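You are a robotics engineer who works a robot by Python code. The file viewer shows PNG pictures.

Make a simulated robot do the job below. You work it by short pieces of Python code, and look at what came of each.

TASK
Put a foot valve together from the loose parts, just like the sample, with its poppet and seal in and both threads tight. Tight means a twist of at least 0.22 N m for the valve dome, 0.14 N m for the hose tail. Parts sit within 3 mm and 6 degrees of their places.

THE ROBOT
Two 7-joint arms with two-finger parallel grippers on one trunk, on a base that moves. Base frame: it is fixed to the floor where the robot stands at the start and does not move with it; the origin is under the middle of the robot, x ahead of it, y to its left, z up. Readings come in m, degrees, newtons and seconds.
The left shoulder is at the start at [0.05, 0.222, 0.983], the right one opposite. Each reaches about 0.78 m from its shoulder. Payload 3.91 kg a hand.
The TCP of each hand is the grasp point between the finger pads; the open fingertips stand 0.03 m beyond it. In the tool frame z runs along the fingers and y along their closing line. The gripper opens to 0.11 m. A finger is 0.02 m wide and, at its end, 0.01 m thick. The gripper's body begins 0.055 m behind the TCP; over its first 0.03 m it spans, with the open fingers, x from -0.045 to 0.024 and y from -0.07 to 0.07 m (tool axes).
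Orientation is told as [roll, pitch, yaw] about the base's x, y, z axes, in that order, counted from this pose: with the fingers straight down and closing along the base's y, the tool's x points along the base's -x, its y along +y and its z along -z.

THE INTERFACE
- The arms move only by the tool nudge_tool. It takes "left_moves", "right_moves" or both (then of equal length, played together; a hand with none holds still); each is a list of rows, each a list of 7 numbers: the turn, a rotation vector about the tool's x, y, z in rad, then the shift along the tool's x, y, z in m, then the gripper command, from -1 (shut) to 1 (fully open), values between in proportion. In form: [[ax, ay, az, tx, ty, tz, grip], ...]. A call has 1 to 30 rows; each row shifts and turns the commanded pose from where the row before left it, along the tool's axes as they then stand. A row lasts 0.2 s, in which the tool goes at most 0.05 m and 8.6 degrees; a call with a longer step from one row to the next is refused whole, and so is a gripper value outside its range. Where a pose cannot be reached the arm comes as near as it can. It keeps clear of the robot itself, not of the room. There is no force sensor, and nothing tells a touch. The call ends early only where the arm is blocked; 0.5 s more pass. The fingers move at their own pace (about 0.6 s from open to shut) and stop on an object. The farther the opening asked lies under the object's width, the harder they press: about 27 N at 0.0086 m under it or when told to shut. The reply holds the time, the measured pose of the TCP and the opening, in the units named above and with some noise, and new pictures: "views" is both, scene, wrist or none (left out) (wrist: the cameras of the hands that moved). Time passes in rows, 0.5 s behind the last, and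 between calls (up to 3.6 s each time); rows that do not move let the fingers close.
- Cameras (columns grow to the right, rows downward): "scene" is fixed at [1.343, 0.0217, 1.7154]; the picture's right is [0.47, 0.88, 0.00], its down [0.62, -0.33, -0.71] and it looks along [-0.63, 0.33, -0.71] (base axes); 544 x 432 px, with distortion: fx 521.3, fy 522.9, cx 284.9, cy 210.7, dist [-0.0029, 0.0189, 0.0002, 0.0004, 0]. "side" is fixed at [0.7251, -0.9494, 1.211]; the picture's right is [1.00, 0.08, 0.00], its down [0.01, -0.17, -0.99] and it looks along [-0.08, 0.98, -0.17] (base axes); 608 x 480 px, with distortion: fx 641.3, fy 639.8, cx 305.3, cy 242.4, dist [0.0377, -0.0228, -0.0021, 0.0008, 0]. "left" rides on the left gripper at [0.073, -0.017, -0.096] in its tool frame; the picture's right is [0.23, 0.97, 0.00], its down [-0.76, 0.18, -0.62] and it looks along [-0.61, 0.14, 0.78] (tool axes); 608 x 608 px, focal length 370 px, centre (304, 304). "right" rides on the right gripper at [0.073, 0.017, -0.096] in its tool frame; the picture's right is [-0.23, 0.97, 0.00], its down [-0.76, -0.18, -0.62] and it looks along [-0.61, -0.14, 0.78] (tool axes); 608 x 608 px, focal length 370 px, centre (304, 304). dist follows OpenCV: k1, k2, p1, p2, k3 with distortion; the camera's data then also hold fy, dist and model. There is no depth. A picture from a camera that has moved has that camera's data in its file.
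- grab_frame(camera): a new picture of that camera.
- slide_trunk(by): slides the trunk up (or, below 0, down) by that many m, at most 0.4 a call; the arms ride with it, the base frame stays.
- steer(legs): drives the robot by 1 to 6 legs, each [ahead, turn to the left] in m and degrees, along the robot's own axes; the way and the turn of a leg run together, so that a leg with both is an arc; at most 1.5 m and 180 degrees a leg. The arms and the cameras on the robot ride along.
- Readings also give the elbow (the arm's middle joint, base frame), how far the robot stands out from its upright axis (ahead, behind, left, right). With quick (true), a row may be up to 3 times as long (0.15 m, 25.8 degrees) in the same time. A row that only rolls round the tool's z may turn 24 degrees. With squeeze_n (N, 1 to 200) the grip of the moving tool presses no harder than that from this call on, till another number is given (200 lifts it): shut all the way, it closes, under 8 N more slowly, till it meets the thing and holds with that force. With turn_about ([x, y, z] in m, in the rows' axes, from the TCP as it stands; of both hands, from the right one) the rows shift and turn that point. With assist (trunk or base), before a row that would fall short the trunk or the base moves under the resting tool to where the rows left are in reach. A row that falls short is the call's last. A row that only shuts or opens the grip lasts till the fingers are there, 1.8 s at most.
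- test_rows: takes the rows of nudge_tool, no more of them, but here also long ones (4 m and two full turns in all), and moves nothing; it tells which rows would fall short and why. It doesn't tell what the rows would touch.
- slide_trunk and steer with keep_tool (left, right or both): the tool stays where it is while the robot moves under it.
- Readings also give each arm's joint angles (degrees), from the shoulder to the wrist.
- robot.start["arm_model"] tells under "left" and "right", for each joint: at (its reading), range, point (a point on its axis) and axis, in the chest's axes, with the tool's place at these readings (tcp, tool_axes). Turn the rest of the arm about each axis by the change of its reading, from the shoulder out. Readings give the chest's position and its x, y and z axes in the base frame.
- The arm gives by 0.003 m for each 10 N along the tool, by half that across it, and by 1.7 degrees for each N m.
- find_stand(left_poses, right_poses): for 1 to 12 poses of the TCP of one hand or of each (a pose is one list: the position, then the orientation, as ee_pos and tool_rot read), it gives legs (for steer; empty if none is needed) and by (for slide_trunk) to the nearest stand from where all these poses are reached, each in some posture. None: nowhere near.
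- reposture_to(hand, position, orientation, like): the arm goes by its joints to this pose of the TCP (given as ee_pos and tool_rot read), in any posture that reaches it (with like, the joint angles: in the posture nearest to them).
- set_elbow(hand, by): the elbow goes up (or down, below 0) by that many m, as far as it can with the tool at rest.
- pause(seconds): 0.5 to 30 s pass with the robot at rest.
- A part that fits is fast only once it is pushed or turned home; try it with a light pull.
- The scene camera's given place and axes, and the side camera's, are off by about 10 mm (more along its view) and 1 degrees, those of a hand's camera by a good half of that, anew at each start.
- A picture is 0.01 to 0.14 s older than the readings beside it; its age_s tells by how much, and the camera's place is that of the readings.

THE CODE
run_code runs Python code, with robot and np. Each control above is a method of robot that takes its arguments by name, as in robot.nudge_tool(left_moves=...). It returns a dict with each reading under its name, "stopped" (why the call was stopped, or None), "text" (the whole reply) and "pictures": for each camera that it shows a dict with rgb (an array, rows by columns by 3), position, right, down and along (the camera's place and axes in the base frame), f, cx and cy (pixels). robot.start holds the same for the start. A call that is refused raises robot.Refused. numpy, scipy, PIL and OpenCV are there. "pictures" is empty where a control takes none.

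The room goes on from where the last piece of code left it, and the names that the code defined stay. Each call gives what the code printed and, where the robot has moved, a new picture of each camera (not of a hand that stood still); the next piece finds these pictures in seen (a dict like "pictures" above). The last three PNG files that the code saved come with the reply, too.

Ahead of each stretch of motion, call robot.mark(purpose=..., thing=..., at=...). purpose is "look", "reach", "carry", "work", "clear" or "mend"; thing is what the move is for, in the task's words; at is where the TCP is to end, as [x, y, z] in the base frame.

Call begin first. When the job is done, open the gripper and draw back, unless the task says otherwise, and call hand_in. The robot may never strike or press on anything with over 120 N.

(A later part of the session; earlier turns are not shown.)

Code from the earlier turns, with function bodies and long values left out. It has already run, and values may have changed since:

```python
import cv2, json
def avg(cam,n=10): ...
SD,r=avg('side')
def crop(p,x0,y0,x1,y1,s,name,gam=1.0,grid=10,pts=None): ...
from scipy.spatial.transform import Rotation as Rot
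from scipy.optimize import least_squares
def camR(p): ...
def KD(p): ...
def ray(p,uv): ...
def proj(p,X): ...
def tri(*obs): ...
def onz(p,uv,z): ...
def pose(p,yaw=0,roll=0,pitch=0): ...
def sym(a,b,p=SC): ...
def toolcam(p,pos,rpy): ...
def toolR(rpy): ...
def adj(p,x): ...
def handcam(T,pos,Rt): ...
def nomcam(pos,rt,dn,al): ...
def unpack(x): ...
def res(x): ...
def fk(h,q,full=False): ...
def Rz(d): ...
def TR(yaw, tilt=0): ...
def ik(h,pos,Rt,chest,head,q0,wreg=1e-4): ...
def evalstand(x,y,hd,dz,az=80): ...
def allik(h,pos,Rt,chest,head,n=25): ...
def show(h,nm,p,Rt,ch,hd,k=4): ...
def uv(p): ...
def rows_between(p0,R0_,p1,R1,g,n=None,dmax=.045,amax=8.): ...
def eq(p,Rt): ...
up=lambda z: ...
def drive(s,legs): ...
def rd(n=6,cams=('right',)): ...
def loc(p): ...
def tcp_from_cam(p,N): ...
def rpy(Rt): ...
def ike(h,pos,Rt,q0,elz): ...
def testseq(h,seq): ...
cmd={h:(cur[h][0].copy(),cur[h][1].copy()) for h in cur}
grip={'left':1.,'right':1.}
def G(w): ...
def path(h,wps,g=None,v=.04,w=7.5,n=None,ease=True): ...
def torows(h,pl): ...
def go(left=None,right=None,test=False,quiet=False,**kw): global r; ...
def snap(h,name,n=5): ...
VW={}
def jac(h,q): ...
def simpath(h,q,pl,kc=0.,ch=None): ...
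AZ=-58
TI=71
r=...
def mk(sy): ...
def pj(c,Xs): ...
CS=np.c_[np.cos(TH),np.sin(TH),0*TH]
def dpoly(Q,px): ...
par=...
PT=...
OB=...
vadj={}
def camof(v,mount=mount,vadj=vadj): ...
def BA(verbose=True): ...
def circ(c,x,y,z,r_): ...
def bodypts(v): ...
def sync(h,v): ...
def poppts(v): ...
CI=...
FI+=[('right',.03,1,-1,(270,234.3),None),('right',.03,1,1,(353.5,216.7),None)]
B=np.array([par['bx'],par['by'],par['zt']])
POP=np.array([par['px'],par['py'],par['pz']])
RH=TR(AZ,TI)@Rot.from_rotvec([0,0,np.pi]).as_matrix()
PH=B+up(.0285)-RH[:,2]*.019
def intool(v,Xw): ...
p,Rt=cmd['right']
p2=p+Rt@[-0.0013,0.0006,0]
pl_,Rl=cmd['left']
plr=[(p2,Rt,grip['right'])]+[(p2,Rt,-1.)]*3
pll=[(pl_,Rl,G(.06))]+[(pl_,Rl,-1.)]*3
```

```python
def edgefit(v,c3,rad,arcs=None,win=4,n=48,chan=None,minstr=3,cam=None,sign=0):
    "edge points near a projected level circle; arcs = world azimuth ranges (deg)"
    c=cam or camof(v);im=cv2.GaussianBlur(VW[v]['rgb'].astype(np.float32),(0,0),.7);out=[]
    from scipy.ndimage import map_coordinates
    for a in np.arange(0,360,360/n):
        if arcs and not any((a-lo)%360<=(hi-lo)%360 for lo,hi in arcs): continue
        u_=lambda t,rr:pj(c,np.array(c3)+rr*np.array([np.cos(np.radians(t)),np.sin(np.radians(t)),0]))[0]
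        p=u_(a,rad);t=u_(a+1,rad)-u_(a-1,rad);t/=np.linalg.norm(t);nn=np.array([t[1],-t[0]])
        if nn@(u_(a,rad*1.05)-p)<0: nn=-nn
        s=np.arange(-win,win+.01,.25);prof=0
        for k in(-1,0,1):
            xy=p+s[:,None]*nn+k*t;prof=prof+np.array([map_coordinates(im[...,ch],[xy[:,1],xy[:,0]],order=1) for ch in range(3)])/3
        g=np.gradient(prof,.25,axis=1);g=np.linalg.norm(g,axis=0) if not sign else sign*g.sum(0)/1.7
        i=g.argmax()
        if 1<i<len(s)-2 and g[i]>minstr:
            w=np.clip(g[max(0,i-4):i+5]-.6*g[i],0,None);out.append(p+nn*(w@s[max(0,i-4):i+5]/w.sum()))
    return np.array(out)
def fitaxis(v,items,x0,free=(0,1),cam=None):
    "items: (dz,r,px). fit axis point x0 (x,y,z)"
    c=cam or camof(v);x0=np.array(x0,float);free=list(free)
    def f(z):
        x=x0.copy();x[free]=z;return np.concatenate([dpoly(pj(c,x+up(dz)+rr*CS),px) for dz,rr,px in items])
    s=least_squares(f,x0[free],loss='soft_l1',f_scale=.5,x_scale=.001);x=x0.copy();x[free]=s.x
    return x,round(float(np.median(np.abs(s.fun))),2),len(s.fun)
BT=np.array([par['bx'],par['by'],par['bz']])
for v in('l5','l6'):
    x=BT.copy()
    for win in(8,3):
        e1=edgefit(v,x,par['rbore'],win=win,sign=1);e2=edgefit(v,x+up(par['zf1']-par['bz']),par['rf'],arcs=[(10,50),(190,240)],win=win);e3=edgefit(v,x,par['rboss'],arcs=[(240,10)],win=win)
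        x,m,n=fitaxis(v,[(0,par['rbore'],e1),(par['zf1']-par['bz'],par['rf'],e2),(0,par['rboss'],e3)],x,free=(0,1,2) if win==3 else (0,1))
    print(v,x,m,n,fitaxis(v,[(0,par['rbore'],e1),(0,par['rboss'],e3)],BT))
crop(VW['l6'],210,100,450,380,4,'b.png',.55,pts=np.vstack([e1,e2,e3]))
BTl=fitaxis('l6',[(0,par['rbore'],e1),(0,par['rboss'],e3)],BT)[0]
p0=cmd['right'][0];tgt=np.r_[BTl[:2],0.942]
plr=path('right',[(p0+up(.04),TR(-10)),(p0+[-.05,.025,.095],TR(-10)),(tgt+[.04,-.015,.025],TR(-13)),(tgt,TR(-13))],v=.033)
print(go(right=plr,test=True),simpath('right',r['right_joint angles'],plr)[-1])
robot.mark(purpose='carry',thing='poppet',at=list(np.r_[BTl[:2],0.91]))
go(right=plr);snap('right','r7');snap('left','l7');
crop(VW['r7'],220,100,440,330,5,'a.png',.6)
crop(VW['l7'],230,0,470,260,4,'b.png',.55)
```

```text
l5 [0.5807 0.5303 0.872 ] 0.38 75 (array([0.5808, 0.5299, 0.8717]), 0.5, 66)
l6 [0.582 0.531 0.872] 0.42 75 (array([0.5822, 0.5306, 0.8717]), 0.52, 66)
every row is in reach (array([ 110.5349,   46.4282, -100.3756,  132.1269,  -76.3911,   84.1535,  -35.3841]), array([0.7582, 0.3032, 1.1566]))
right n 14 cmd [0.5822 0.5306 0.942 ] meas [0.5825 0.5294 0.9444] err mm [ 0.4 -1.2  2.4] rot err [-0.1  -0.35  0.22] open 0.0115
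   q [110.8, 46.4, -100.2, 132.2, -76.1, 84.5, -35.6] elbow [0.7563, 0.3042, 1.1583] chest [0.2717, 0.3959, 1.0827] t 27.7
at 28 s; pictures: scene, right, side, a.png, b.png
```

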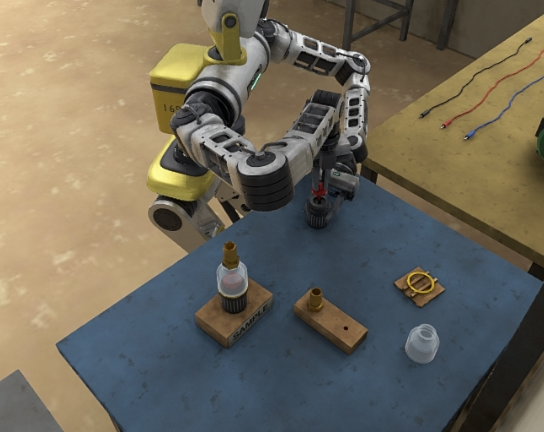

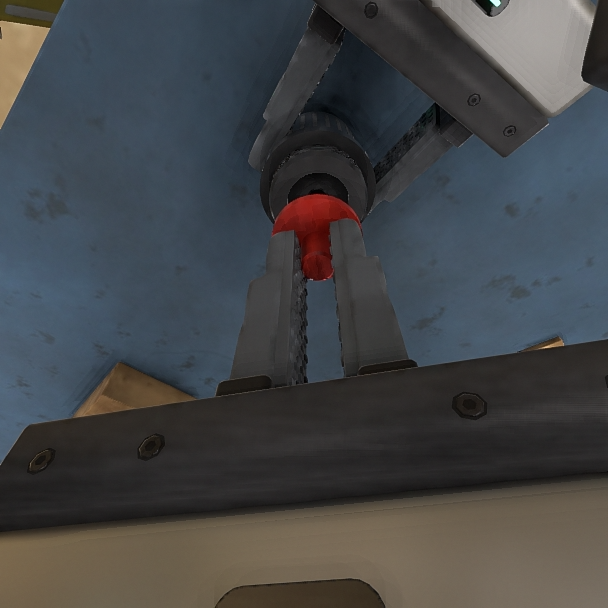

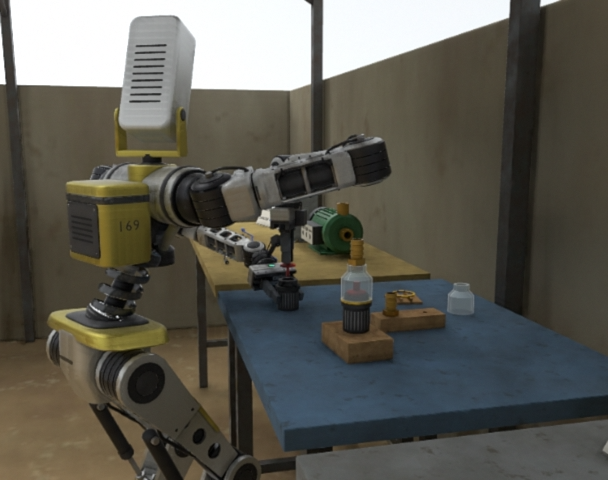

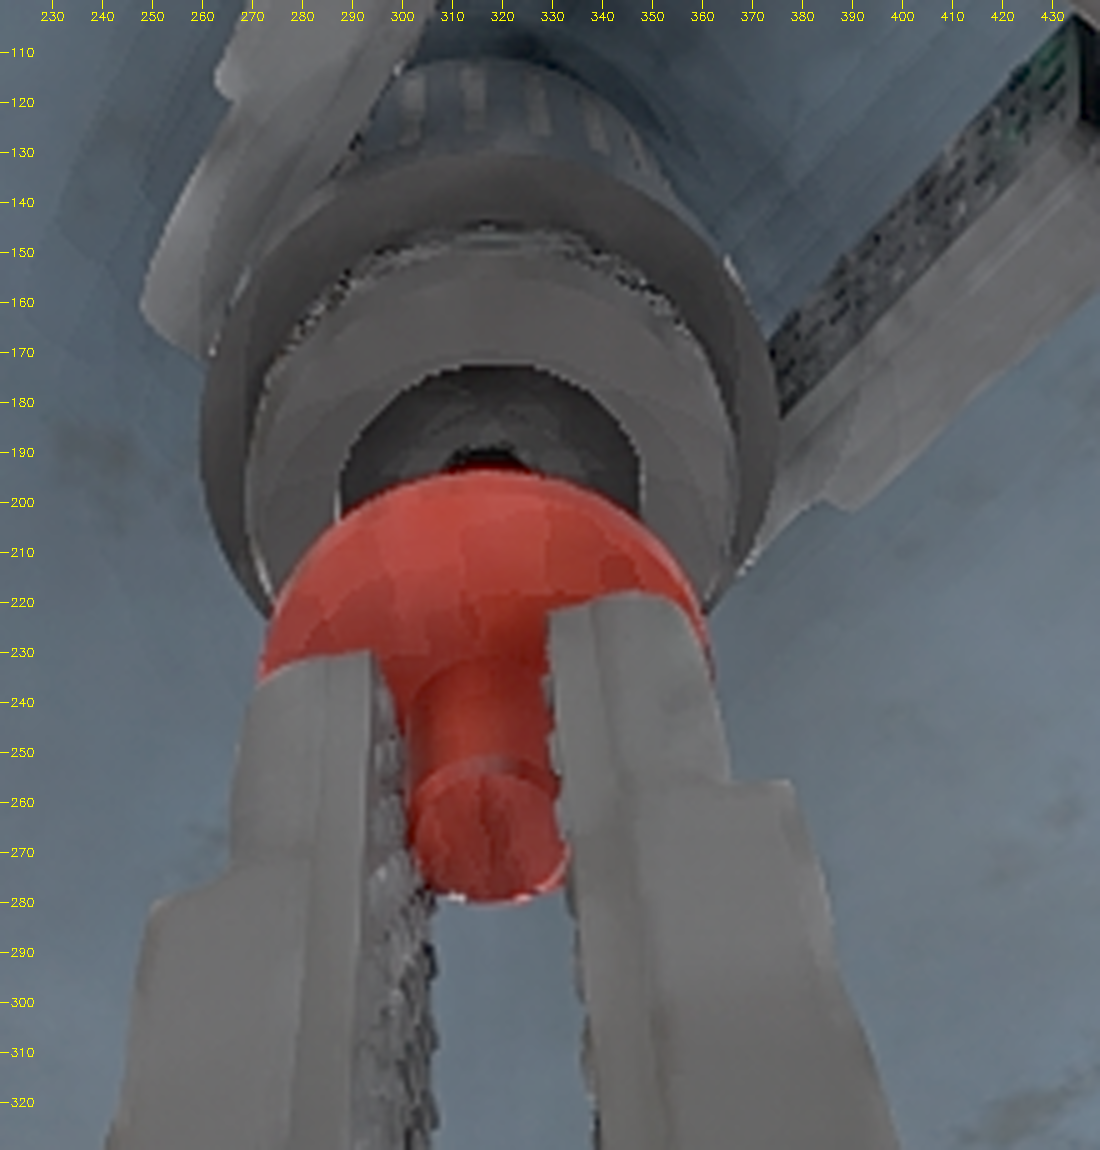

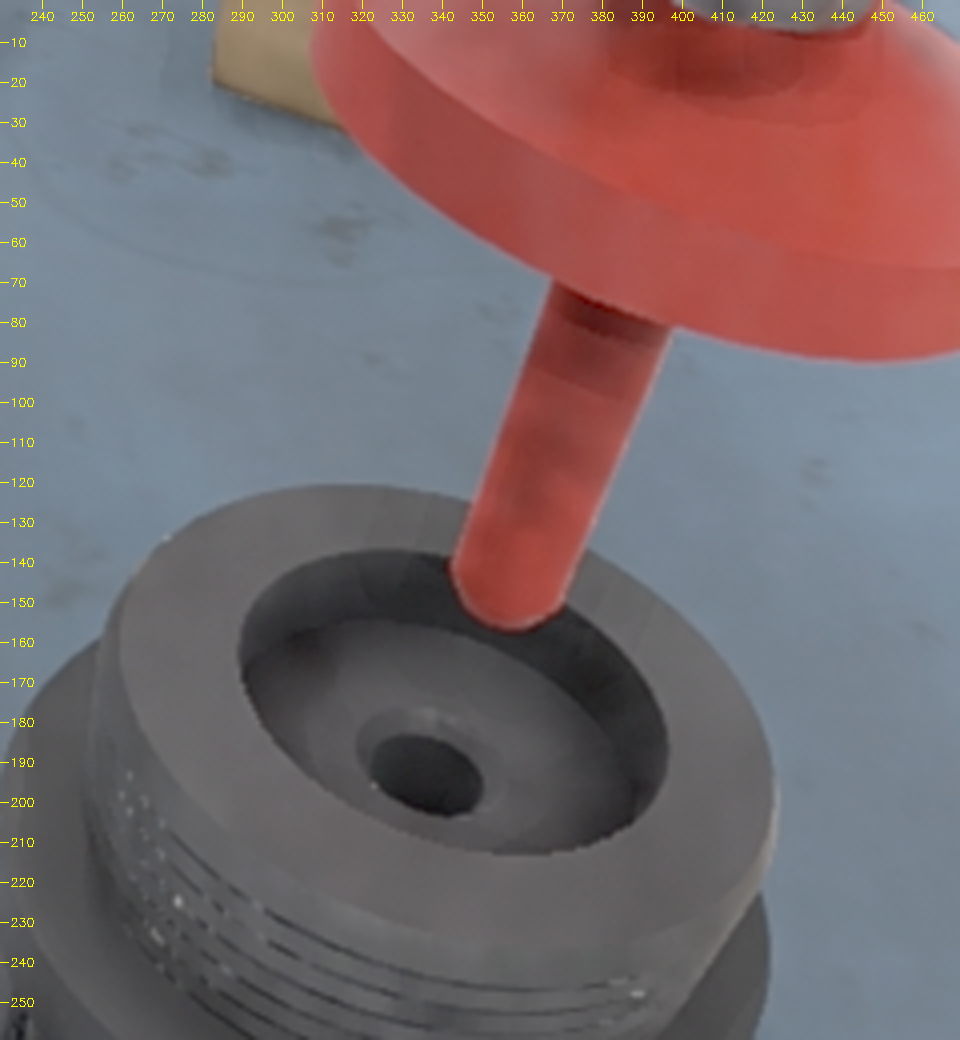

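```python
def bodyfit(v,x,arcs_b=None,arcs_f=None,free=(0,1),boss=None):
    for win in(7,3):
        e1=edgefit(v,x,par['rbore'],win=win,sign=1,arcs=arcs_b);it=[(0,par['rbore'],e1)]
        if arcs_f: it.append((par['zf1']-par['bz'],par['rf'],edgefit(v,x+up(par['zf1']-par['bz']),par['rf'],arcs=arcs_f,win=win)))
        x,m,n=fitaxis(v,it,x,free=free if win==3 else (0,1))
    return x,m,n,np.vstack([i[2] for i in it])
bl=bodyfit('l7',BTl,[(330,270)],[(10,50),(190,240)]);br=bodyfit('r7',BTl,[(90,250)],[(40,100),(240,300)]);br3=bodyfit('r7',BTl,[(90,250)],[(40,100),(240,300)],(0,1,2))
print('body L',bl[:3],'R',br[:3],br3[:3])
v='r7';x=VW[v]['tcp']+VW[v]['Rt']@[0,0,.0385]
pe=edgefit(v,x,par['prd'],arcs=[(105,235)],win=6,n=72)
pr=fitaxis(v,[(0,par['prd'],pe),(.0225,.006,np.array([(317.5,280),(317,252.5)]))],x);print('poppet R',pr,intool(v,pr[0]))
pel=np.array([(307.5,10),(312,22),(330,43),(350,58.5),(367,68.5),(400,82),(420,87),(445,89.5),(465,88)])
pL=fitaxis('l7',[(0,par['prd'],pel)],pr[0],(0,1,2));print('poppet L',pL,fitaxis('l7',[(0,par['prd'],pel)],pr[0]))
c=camof('l7')
def ldist(c,px,xy):
    o,d=ray(c,px);n=np.cross(d,[0,0,1]);n/=np.linalg.norm(n);t=((np.array(xy)-o[:2])@d[:2])/(d[:2]@d[:2]);return round(float((np.r_[xy,0]-o)@n*1e3),2),round(float(o[2]+t*d[2]),4),n
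for px in[(342.5,140),(371,149),(367,70),(397.5,81),(357,157),(336,193.3)]: print(px,ldist(c,px,bl[0][:2]))
crop(VW['r7'],220,100,440,330,5,'a.png',.6,pts=np.vstack([br[3],pe]))
```

```text
body L (array([0.582 , 0.5305, 0.8717]), 0.55, 51) R (array([0.5832, 0.5308, 0.8717]), 0.37, 37) (array([0.5825, 0.531 , 0.8739]), 0.15, 37)
poppet R (array([0.5828, 0.5294, 0.9059]), 0.1, 29) [-0.      0.      0.0385]
poppet L (array([0.5816, 0.5286, 0.904 ]), 0.66, 9) (array([0.5795, 0.5325, 0.9059]), 0.68, 9)
(342.5, 140) (3.11, 0.8803, array([-0.9272, -0.3747,  0.    ]))
(371, 149) (-4.25, 0.8808, array([-0.9559, -0.2938,  0.    ]))
(367, 70) (2.89, 0.8969, array([-0.9282, -0.3722,  0.    ]))
(397.5, 81) (-3.92, 0.8971, array([-0.9547, -0.2974,  0.    ]))
(357, 157) (-1.74, 0.8773, array([-0.9469, -0.3216,  0.    ]))
(336, 193.3) (0.1, 0.8645, array([-0.9398, -0.3418,  0.    ]))
at 28 s; pictures: a.png
```

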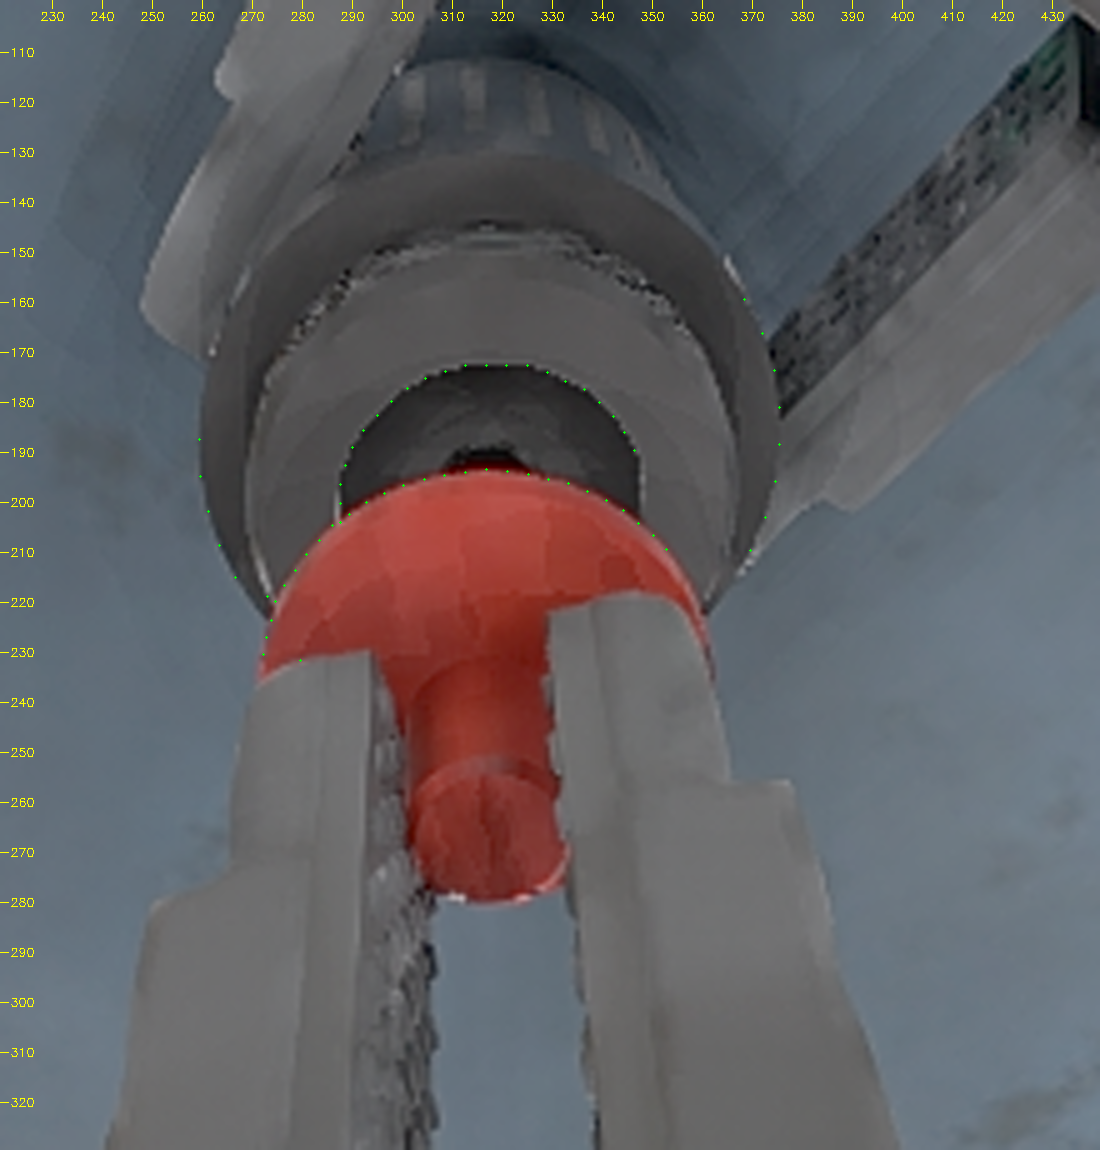

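```python
p0,Rt=cmd['right'];d=np.array([0.0001,0.0016,0])
plr=[(p0+d+up(-z),Rt,-1.) for z in(.002,.007,.012,.017,.022,.027,.031,.0328)]
go(right=plr);snap('right','r8');snap('left','l8');
crop(VW['r8'],220,120,440,330,5,'a.png',.6)
crop(VW['l8'],220,30,470,300,4,'b.png',.55)
```

```text
right n 8 cmd [0.5823 0.5322 0.9092] meas [0.581  0.531  0.9114] err mm [-1.2 -1.2  2.2] rot err [-0.07 -0.27  0.3 ] open 0.0115
   q [107.8, 45.7, -104.4, 132.9, -81.9, 80.7, -34.4] elbow [0.7628, 0.3094, 1.148] chest [0.2716, 0.3959, 1.0827] t 29.5
at 30 s; pictures: scene, right, side, a.png, b.png
```

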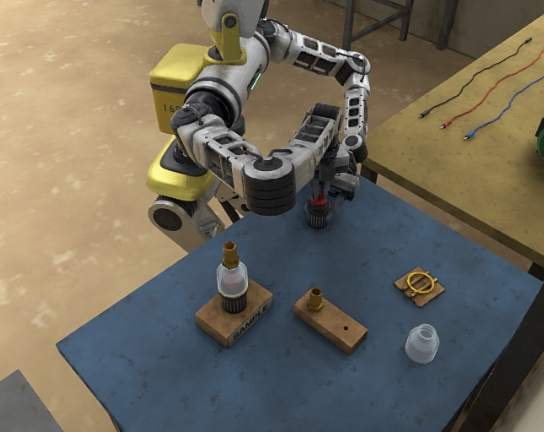

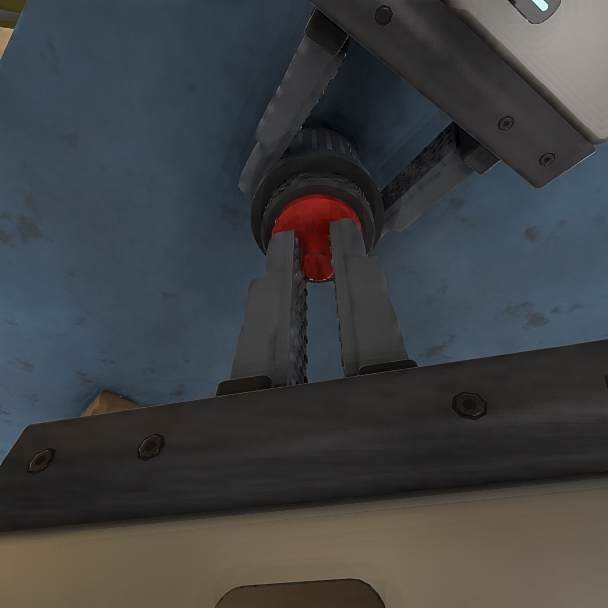

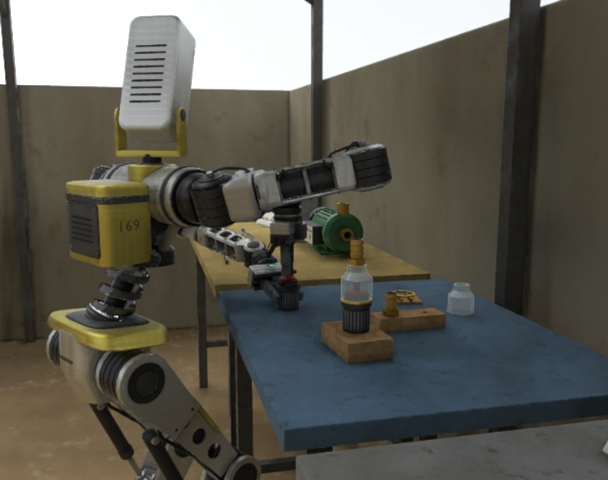

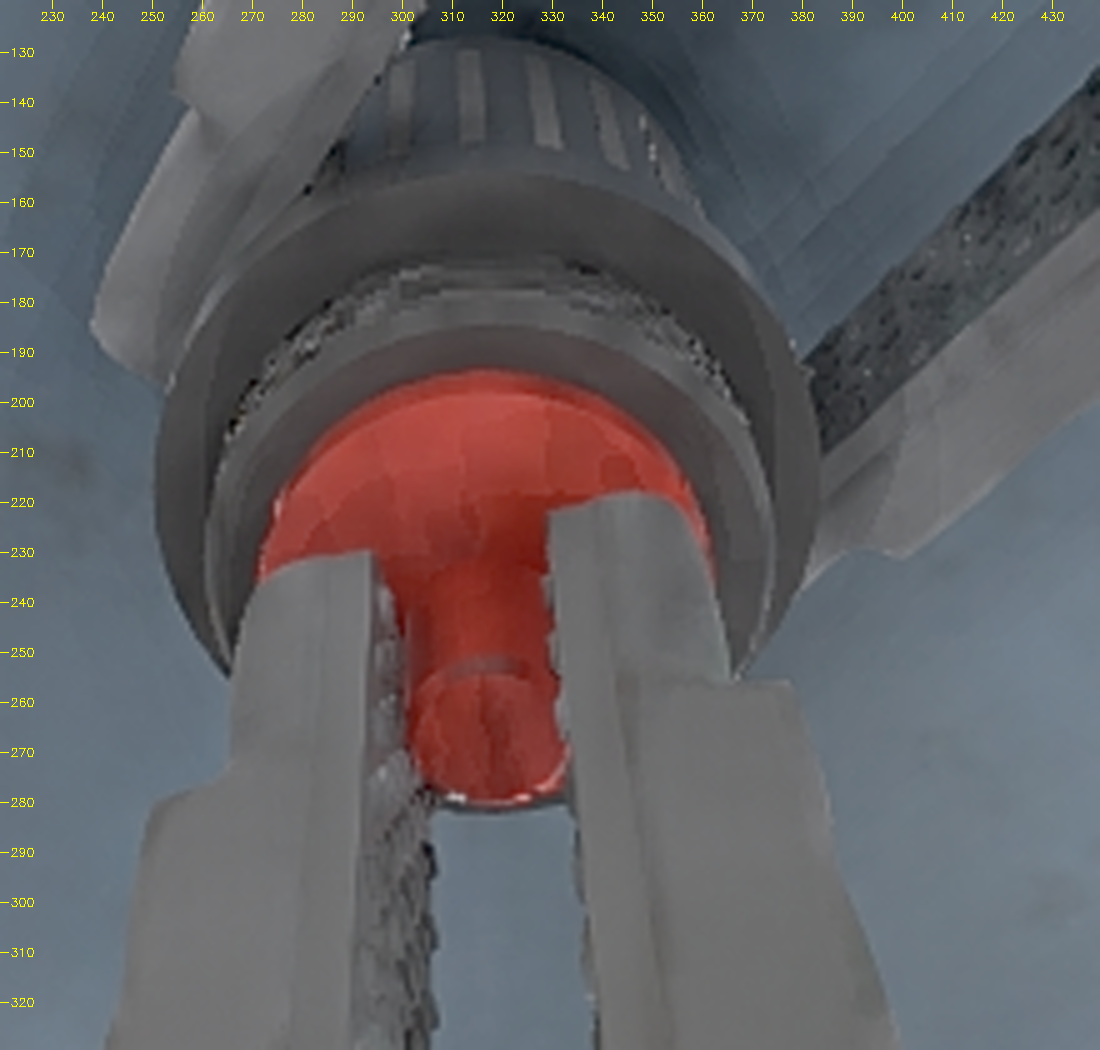

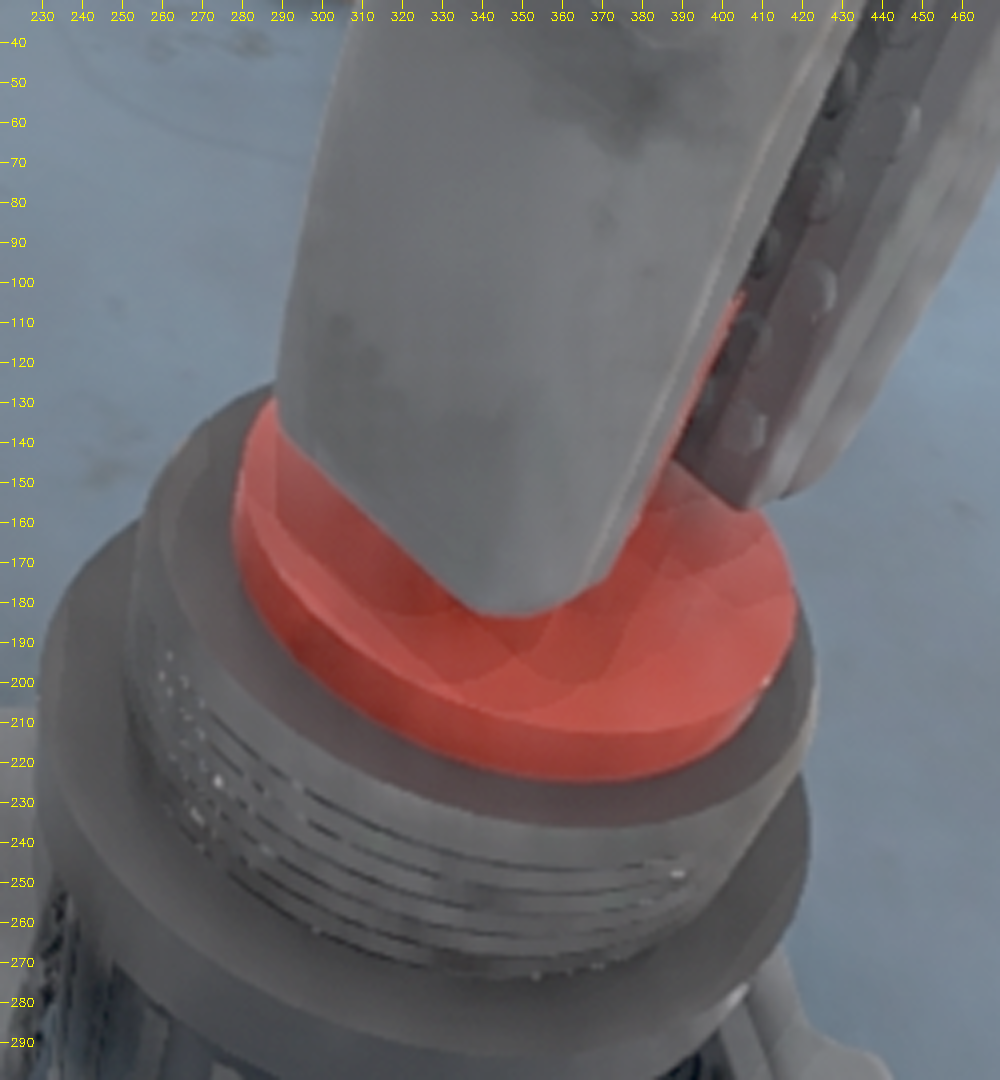

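```python
p0,Rt=cmd['right'];SEAL=np.array([par['sx'],par['sy'],par['sz']])
robot.mark(purpose='clear',thing='poppet',at=list(p0+up(.03)))
go(right=[(p0,Rt,G(.03)),(p0,Rt,G(.03)),(p0+up(.008),Rt,G(.04)),(p0+up(.028),Rt,G(.05))])
snap('left','l9');crop(VW['l9'],220,30,470,300,4,'b.png',.55)
robot.mark(purpose='reach',thing='seal',at=list(SEAL+up(.024)))
plr=path('right',[(p0+[.05,.015,.05],TR(-20)),(SEAL+[-.04,-.012,.10],TR(-55)),(SEAL+up(.065),TR(-60))],g=G(.075),v=.035)
print(go(right=plr,test=True))
go(right=plr);snap('right','r10');
crop(VW['r10'],190,90,450,330,4,'a.png',.8,pts=circ(camof('r10'),*SEAL,.026))
```

```text
right n 4 cmd [0.5823 0.5322 0.9372] meas [0.5815 0.5306 0.938 ] err mm [-0.8 -1.6  0.8] rot err [-0.1  -0.21  0.25] open 0.0501
   q [110.5, 46.1, -101.2, 132.2, -77.0, 83.5, -35.4] elbow [0.7573, 0.3035, 1.1559] chest [0.2717, 0.396, 1.0826] t 31.0
every row is in reach
right n 11 cmd [0.8634 0.6256 0.8831] meas [0.863  0.6238 0.8843] err mm [-0.5 -1.8  1.2] rot err [-0.28  0.14  0.33] open 0.0752
   q [97.4, 37.1, -106.4, 62.9, -79.2, 82.4, -48.2] elbow [0.7571, 0.3589, 1.1081] chest [0.2712, 0.3973, 1.0833] t 33.6
at 34 s; pictures: scene, right, side, b.png, a.png
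```

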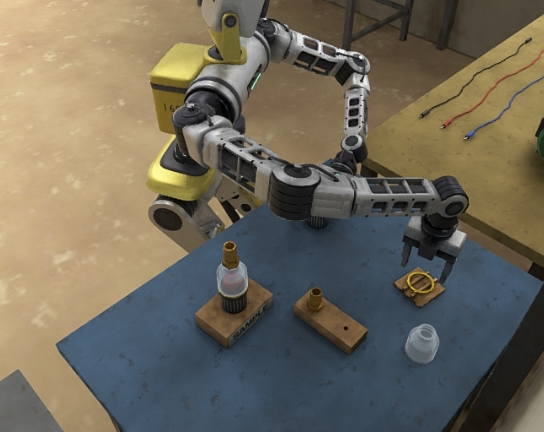

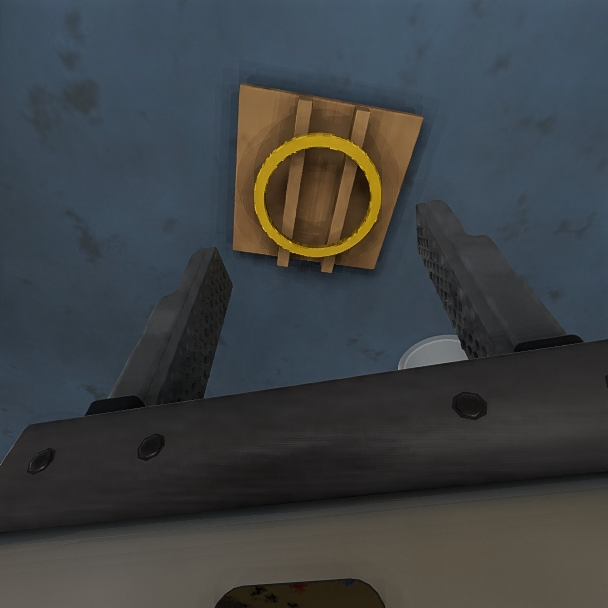

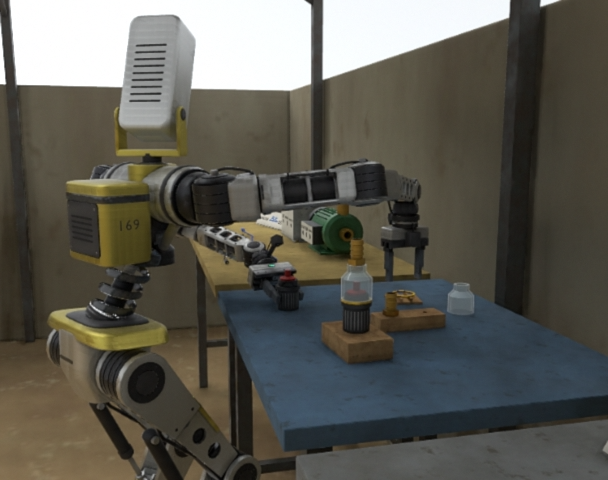

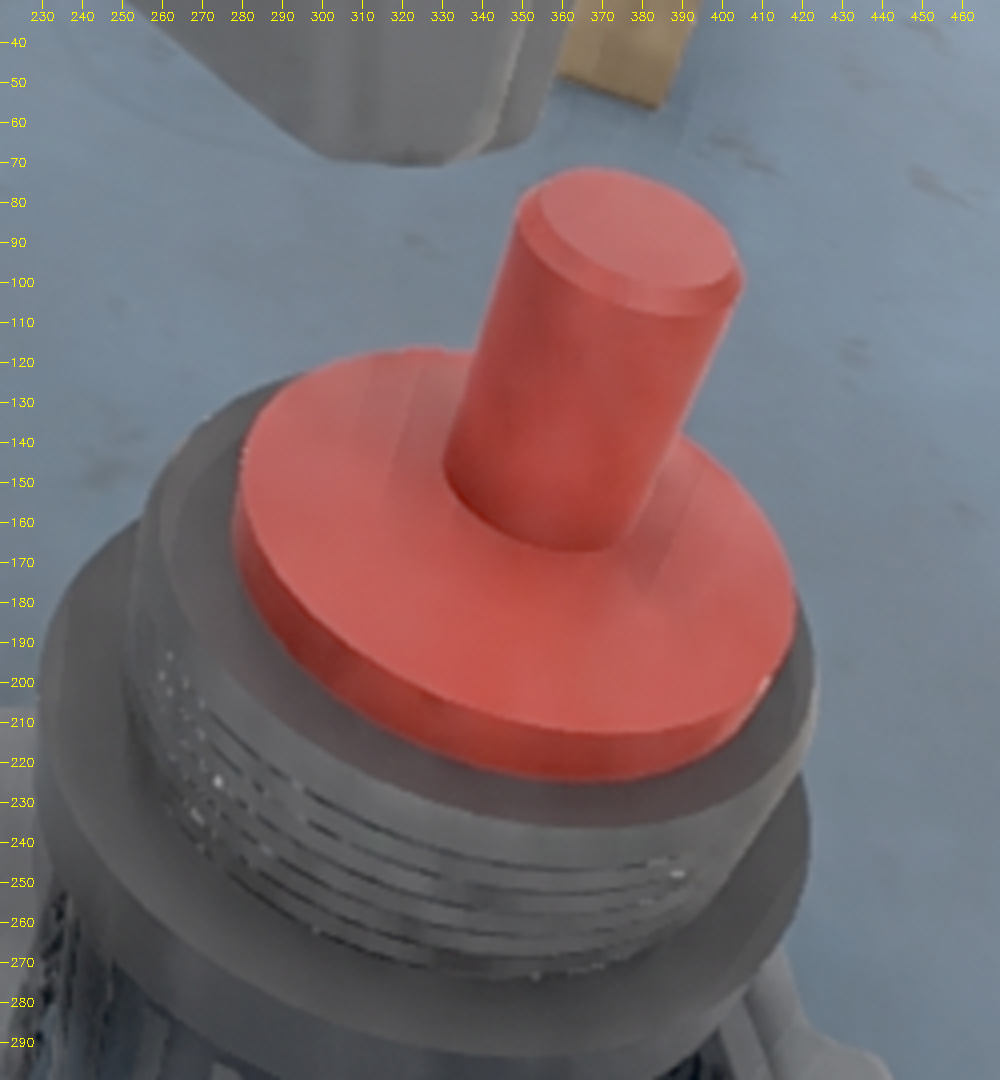

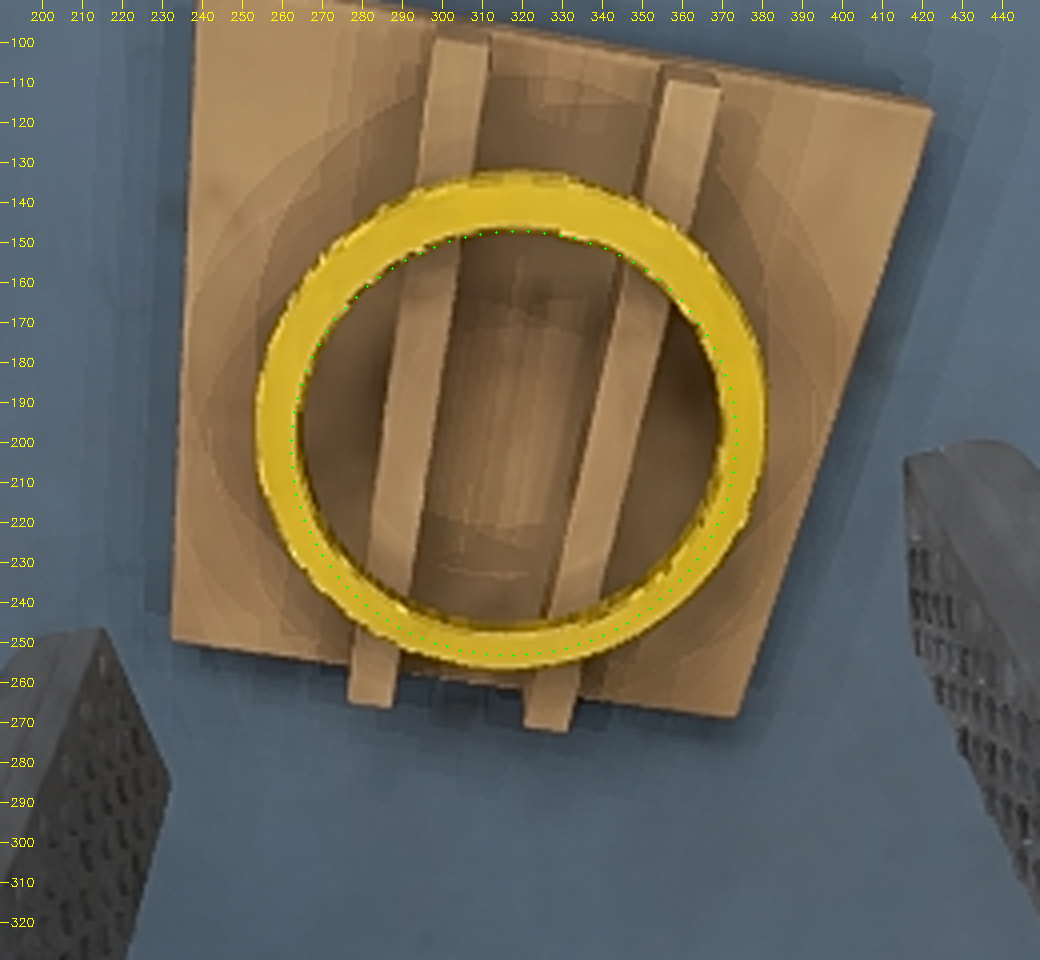

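```python
par.update(zp=.805,zr=.8155,sro=.0295,sri=.0245)
for k,(a,b) in dict(pA=((239.5,84),(418,265.7)),pB=((422.7,116.7),(444.7,289)),pC=((373.5,268.5),(420,306.7)),pD=((232.3,249.3),(393.3,282.3)),
   rA=((304.5,99.7),(426.8,271.7)),rB=((281.7,265.8),(403,288.3)),rC=((363,110),(435.5,278.5)),rD=((326,271.8),(411.7,294.8))).items():
    zk='zp' if k[0]=='p' else 'zr';x=onz(camof('r10'),a,par[zk]);par[k+'x'],par[k+'y']=x[:2];PT[k]=(k+'x',k+'y',zk)
    OB.setdefault('r10',{})[k]=a;OB['sc'][k]=b
OB['r1'].update(pA=(195.5,340.7),pB=(182,367));OB['sd'].update(rD=(410.5,297.3))
x=onz(camof('r10'),(317,196),.818)
for win in(6,3):
    eo=edgefit('r10',x,.0295,arcs=[(190,30)],win=win-1,sign=-1);ei=edgefit('r10',x,.0245,arcs=[(20,200)],win=win-1,sign=1)
    x=fitaxis('r10',[(0,.0295,eo),(0,.0245,ei)],x)[0]
CI+=[('r10',('sx','sy','sz','sro'),eo[::2].tolist()),('r10',('sx','sy','sz','sri'),ei[::2].tolist()),('r1',('sx','sy','sz','sro'),[(182.7,354),(172,363.5)])]
import inspect
_BA=BA
BA();print(vadj['r10'])
crop(VW['r10'],240,120,400,270,6,'a.png',.8,pts=np.vstack([eo,ei]))
crop(SD,385,282,430,308,22,'b.png',.7,pts=np.vstack([circ(camof('sd'),par['sx'],par['sy'],par['sz'],par['sro']),circ(camof('sd'),par['sx'],par['sy'],par['zr'],par['sro'])]))
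```

```text
cost 83.6234955171519
  big l3 [ 0.5 -0.9  0.8  0.7 -0.3 -0.7 -2.9  0.9 -2.3 -0.6  0.2 -0.2  1.7  0.3 -0.3 -0.4  0.8 -0.7  1.1 -0.4  1.4 -0.6 -1.   2.4]
  big ('l3', 'bz', 'rbore') [ 0.1 -0.3  0.3  0.3  1.7 -2.  -2.3 -1.5]
  big ('l3', 'bz', 'rboss') [-0.7 -2.7 -2.6  0.1  2.7]
{'zt': 0.801, 'zb': 0.8302, 'bx': 0.5818, 'by': 0.5294, 'bz': 0.8717, 'rbore': 0.0147, 'rboss': 0.0228, 'rf': 0.0294, 'zf1': 0.8581, 'zf0': 0.8497, 'px': 0.8918, 'py': 0.4112, 'pz': 0.8527, 'pzd': 0.834, 'prd': 0.0185, 'prk': 0.006, 'tx': 0.8169, 'ty': 0.3838, 'tz': 0.8783, 'tro': 0.0112, 'tri': 0.0089, 'dx': 0.9871, 'dy': 0.5288, 'dz': 0.8684, 'dR': 0.0291, 'dsh': 0.8427, 'dro': 0.0179, 'dri': 0.0128, 'sx': 0.8626, 'sy': 0.6269, 'sz': 0.818, 'b1x': 0.9338, 'b1y': 0.3971, 'b2x': 0.7939, 'b2y': 0.3463, 'b3x': 0.7748, 'b3y': 0.3984, 'b4x': 0.9149, 'b4y': 0.449, 'stx': 0.7415, 'sty': 0.2359, 'stz': 1.017, 's1x': 0.8091, 's1y': 0.1886, 's2x': 0.7268, 's2y': 0.1544, 's3x': 0.6741, 's3y': 0.2818, 's4x': 0.7552, 's4y': 0.317, 'zs': 0.8391, 'fa': 0.0097, 'fb': 0.0012, 'fc': 0.0294, 'rs': 0.0259, 'rh': 0.0041, 'zh': 0.8643, 'zp': 0.8044, 'zr': 0.8142, 'sro': 0.0296, 'sri': 0.0248, 'pAx': 0.8172, 'pAy': 0.6609, 'pBx': 0.8964, 'pBy': 0.6725, 'pCx': 0.9083, 'pCy': 0.5934, 'pDx': 0.8289, 'pDy': 0.5815, 'rAx': 0.8445, 'rAy': 0.665, 'rBx': 0.8566, 'rBy': 0.5855, 'rCx': 0.8686, 'rCy': 0.6686, 'rDx': 0.8805, 'rDy': 0.5892}
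{'left': array([ 0.0036,  0.0077, -0.0019, -0.0041, -0.0012,  0.0002]), 'right': array([ 0.0038,  0.0048, -0.0014, -0.0007, -0.0051, -0.0028]), 'sc': array([ 0.021 ,  0.0042, -0.007 ,  0.0027, -0.008 ,  0.0068]), 'sd': array([ 0.0037, -0.0011, -0.0108, -0.0007,  0.0005, -0.0055])}
[ 0.0001 -0.      0.      0.     -0.0001 -0.0001]
at 34 s; pictures: a.png, b.png
```

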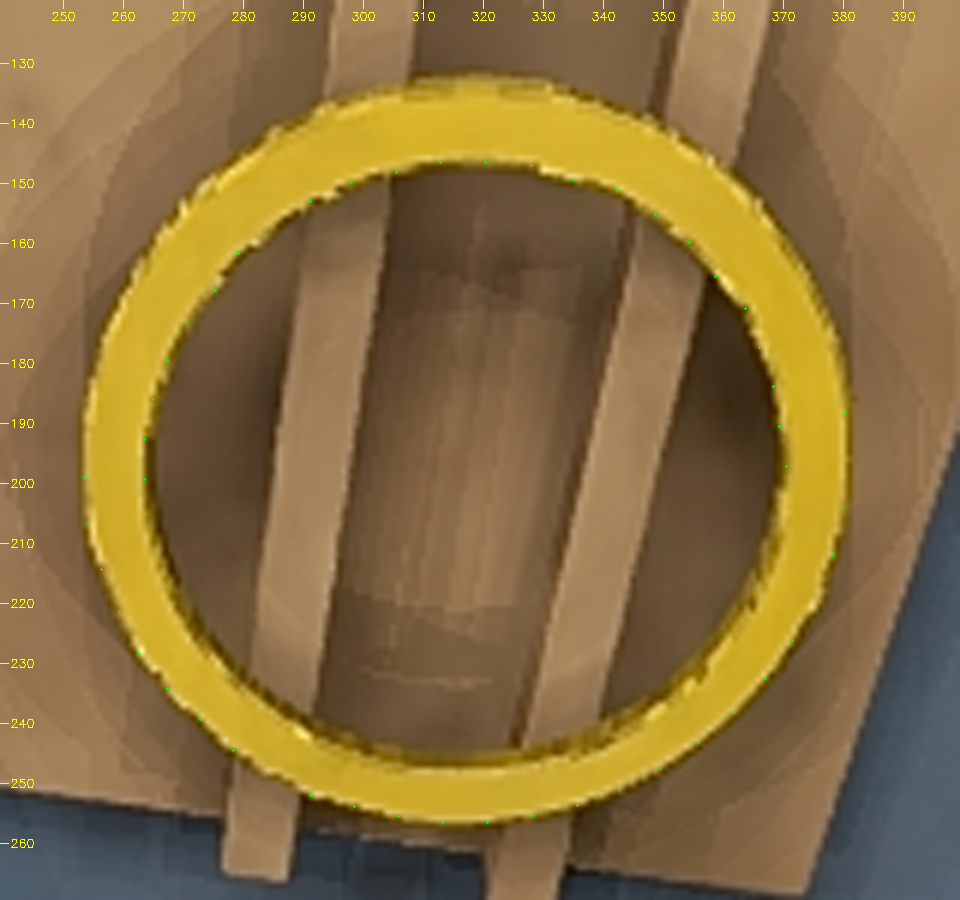

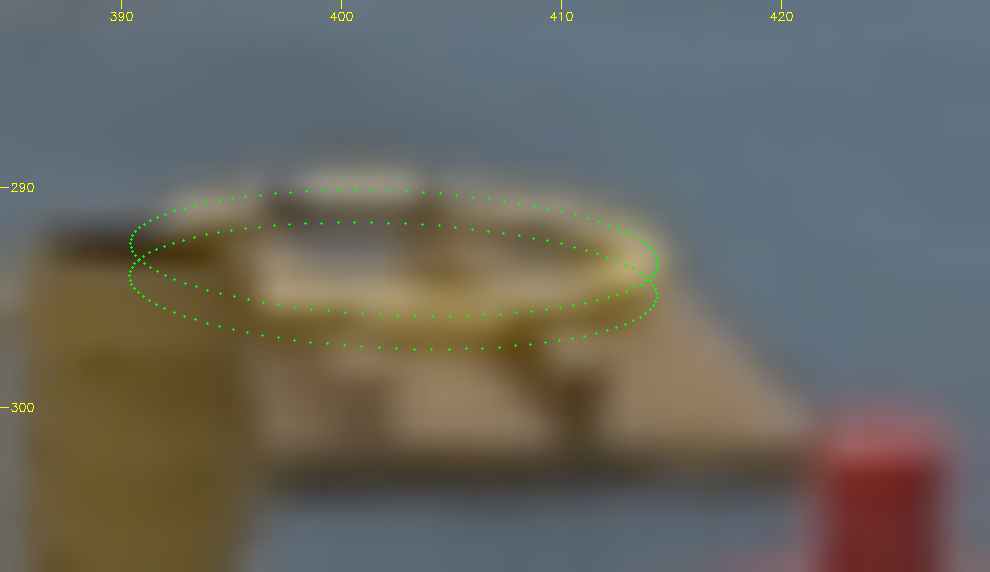

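```python
SEAL=np.array([par['sx'],par['sy'],par['sz']])
cmd['right']=(cmd['right'][0]+[-.0005,-.0016,.0013],Rot.from_rotvec(np.radians([-.15,-.05,.28])).as_matrix()@cmd['right'][1])
tg=np.r_[SEAL[:2],.8413]
robot.mark(purpose='reach',thing='seal',at=list(tg))
go(right=path('right',[(tg,TR(-60))],g=G(.07),v=.012));snap('right','r11')
def sealfit(v,x,free=(0,1),ao=[(190,30)],ai=[(20,200)]):
    for win in(6,3):
        eo=edgefit(v,x,par['sro'],arcs=ao,win=win,sign=-1,minstr=8);ei=edgefit(v,x,par['sri'],arcs=ai,win=win,sign=1,minstr=8)
        x,m,n=fitaxis(v,[(0,par['sro'],eo),(0,par['sri'],ei)],x,free if win==3 else (0,1))
    return x,m,n,np.vstack([eo,ei])
s=sealfit('r11',SEAL,(0,1,2),ao=[(250,350)],ai=[(50,190)]);print(s[:3],intool('r11',s[0]))
crop(VW['r11'],190,130,450,340,4,'a.png',.8,pts=s[3])
```

```text
right n 5 cmd [0.8626 0.6269 0.8413] meas [0.8619 0.6269 0.8418] err mm [-0.8 -0.   0.5] rot err [ 0.17 -0.08 -0.18] open 0.0701
   q [92.6, 36.0, -106.8, 61.4, -80.7, 77.5, -47.8] elbow [0.7569, 0.3653, 1.092] chest [0.2712, 0.3972, 1.0833] t 35.1
(array([0.862 , 0.6258, 0.8193]), 0.12, 32) [-0.001  -0.0005  0.0226]
at 35 s; pictures: scene, right, side, a.png
```

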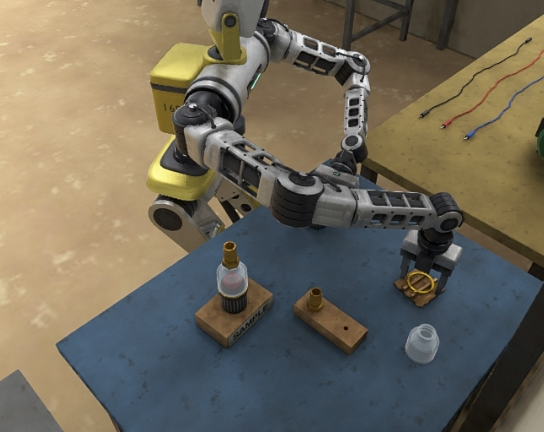

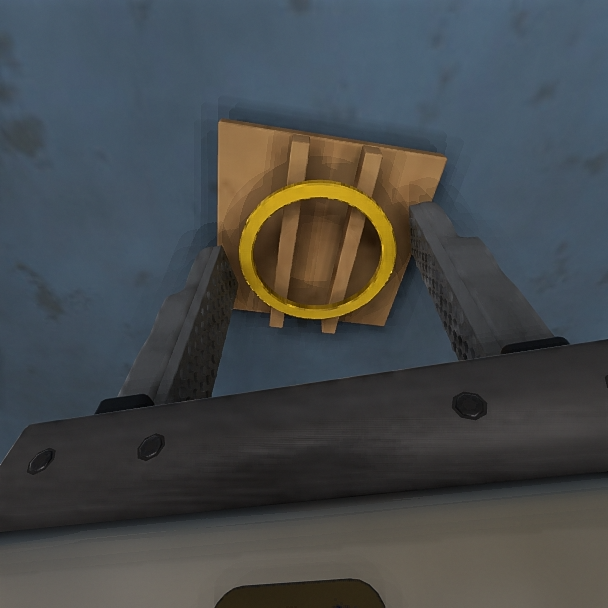

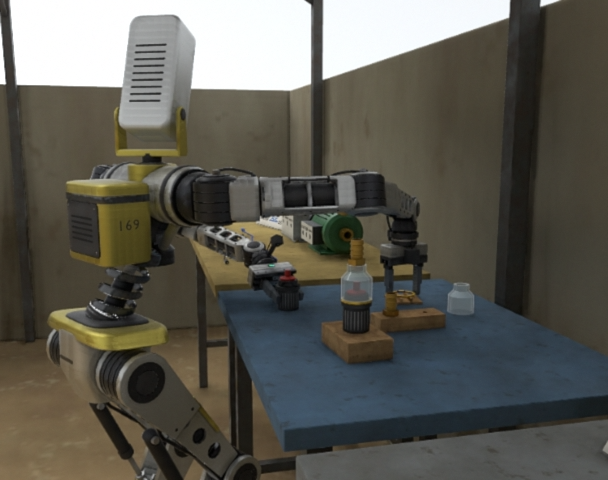

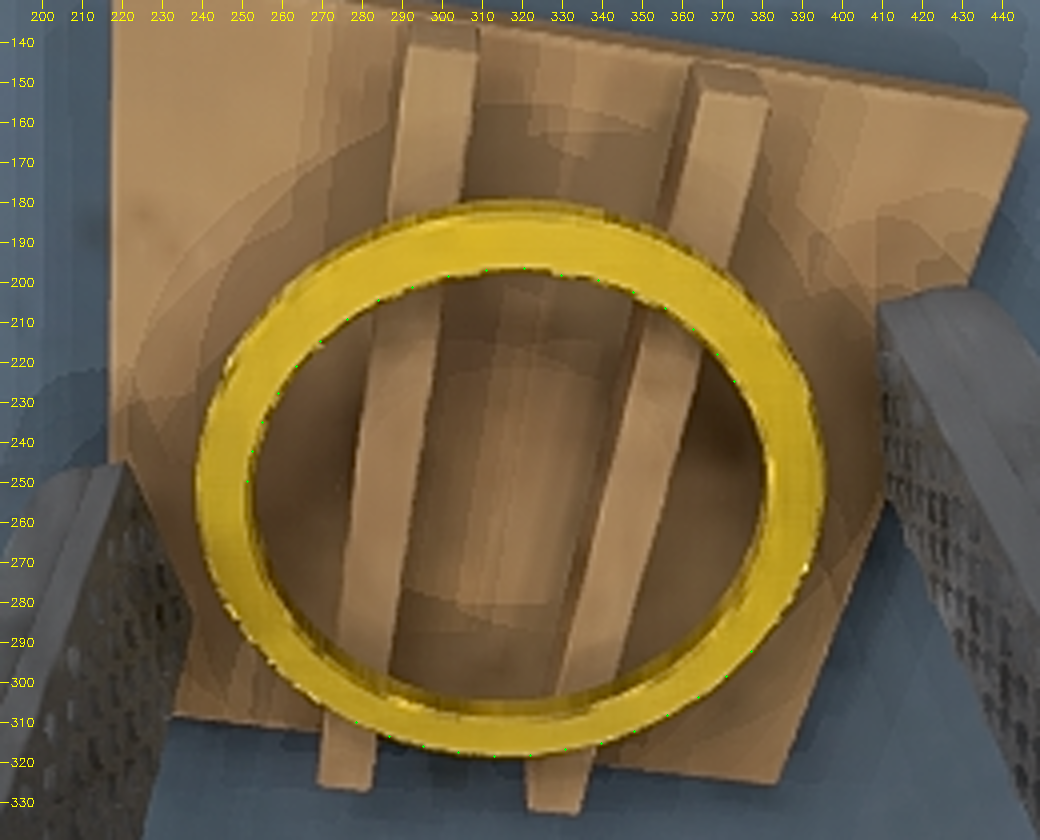

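```python
p0,Rt=cmd['right'];p1=p0+Rt@[-.0008,-.0004,-.001]
go(right=[(p1,Rt,G(.066)),(p1,Rt,-1.),(p1,Rt,-1.),(p1,Rt,-1.)],squeeze_n=12);snap('right','r12')
s=sealfit('r12',s[0],(0,1,2),ao=[(250,350)],ai=[(50,190)]);print(s[:3],intool('r12',s[0]),r['left_opening'])
crop(VW['r12'],190,130,450,340,4,'a.png',.8,pts=s[3])
```

```text
right n 4 cmd [0.8627 0.626  0.8423] meas [0.8618 0.6261 0.8428] err mm [-0.9  0.1  0.5] rot err [ 0.07 -0.24 -0.16] open 0.0586
   q [92.8, 36.2, -106.8, 61.9, -80.8, 77.6, -47.6] elbow [0.7543, 0.3632, 1.0893] chest [0.2712, 0.3972, 1.0833] t 36.5
(array([0.8619, 0.6255, 0.8195]), 0.28, 32) [-0.0006 -0.0003  0.0233] 0.0509
at 37 s; pictures: scene, right, side, a.png
```

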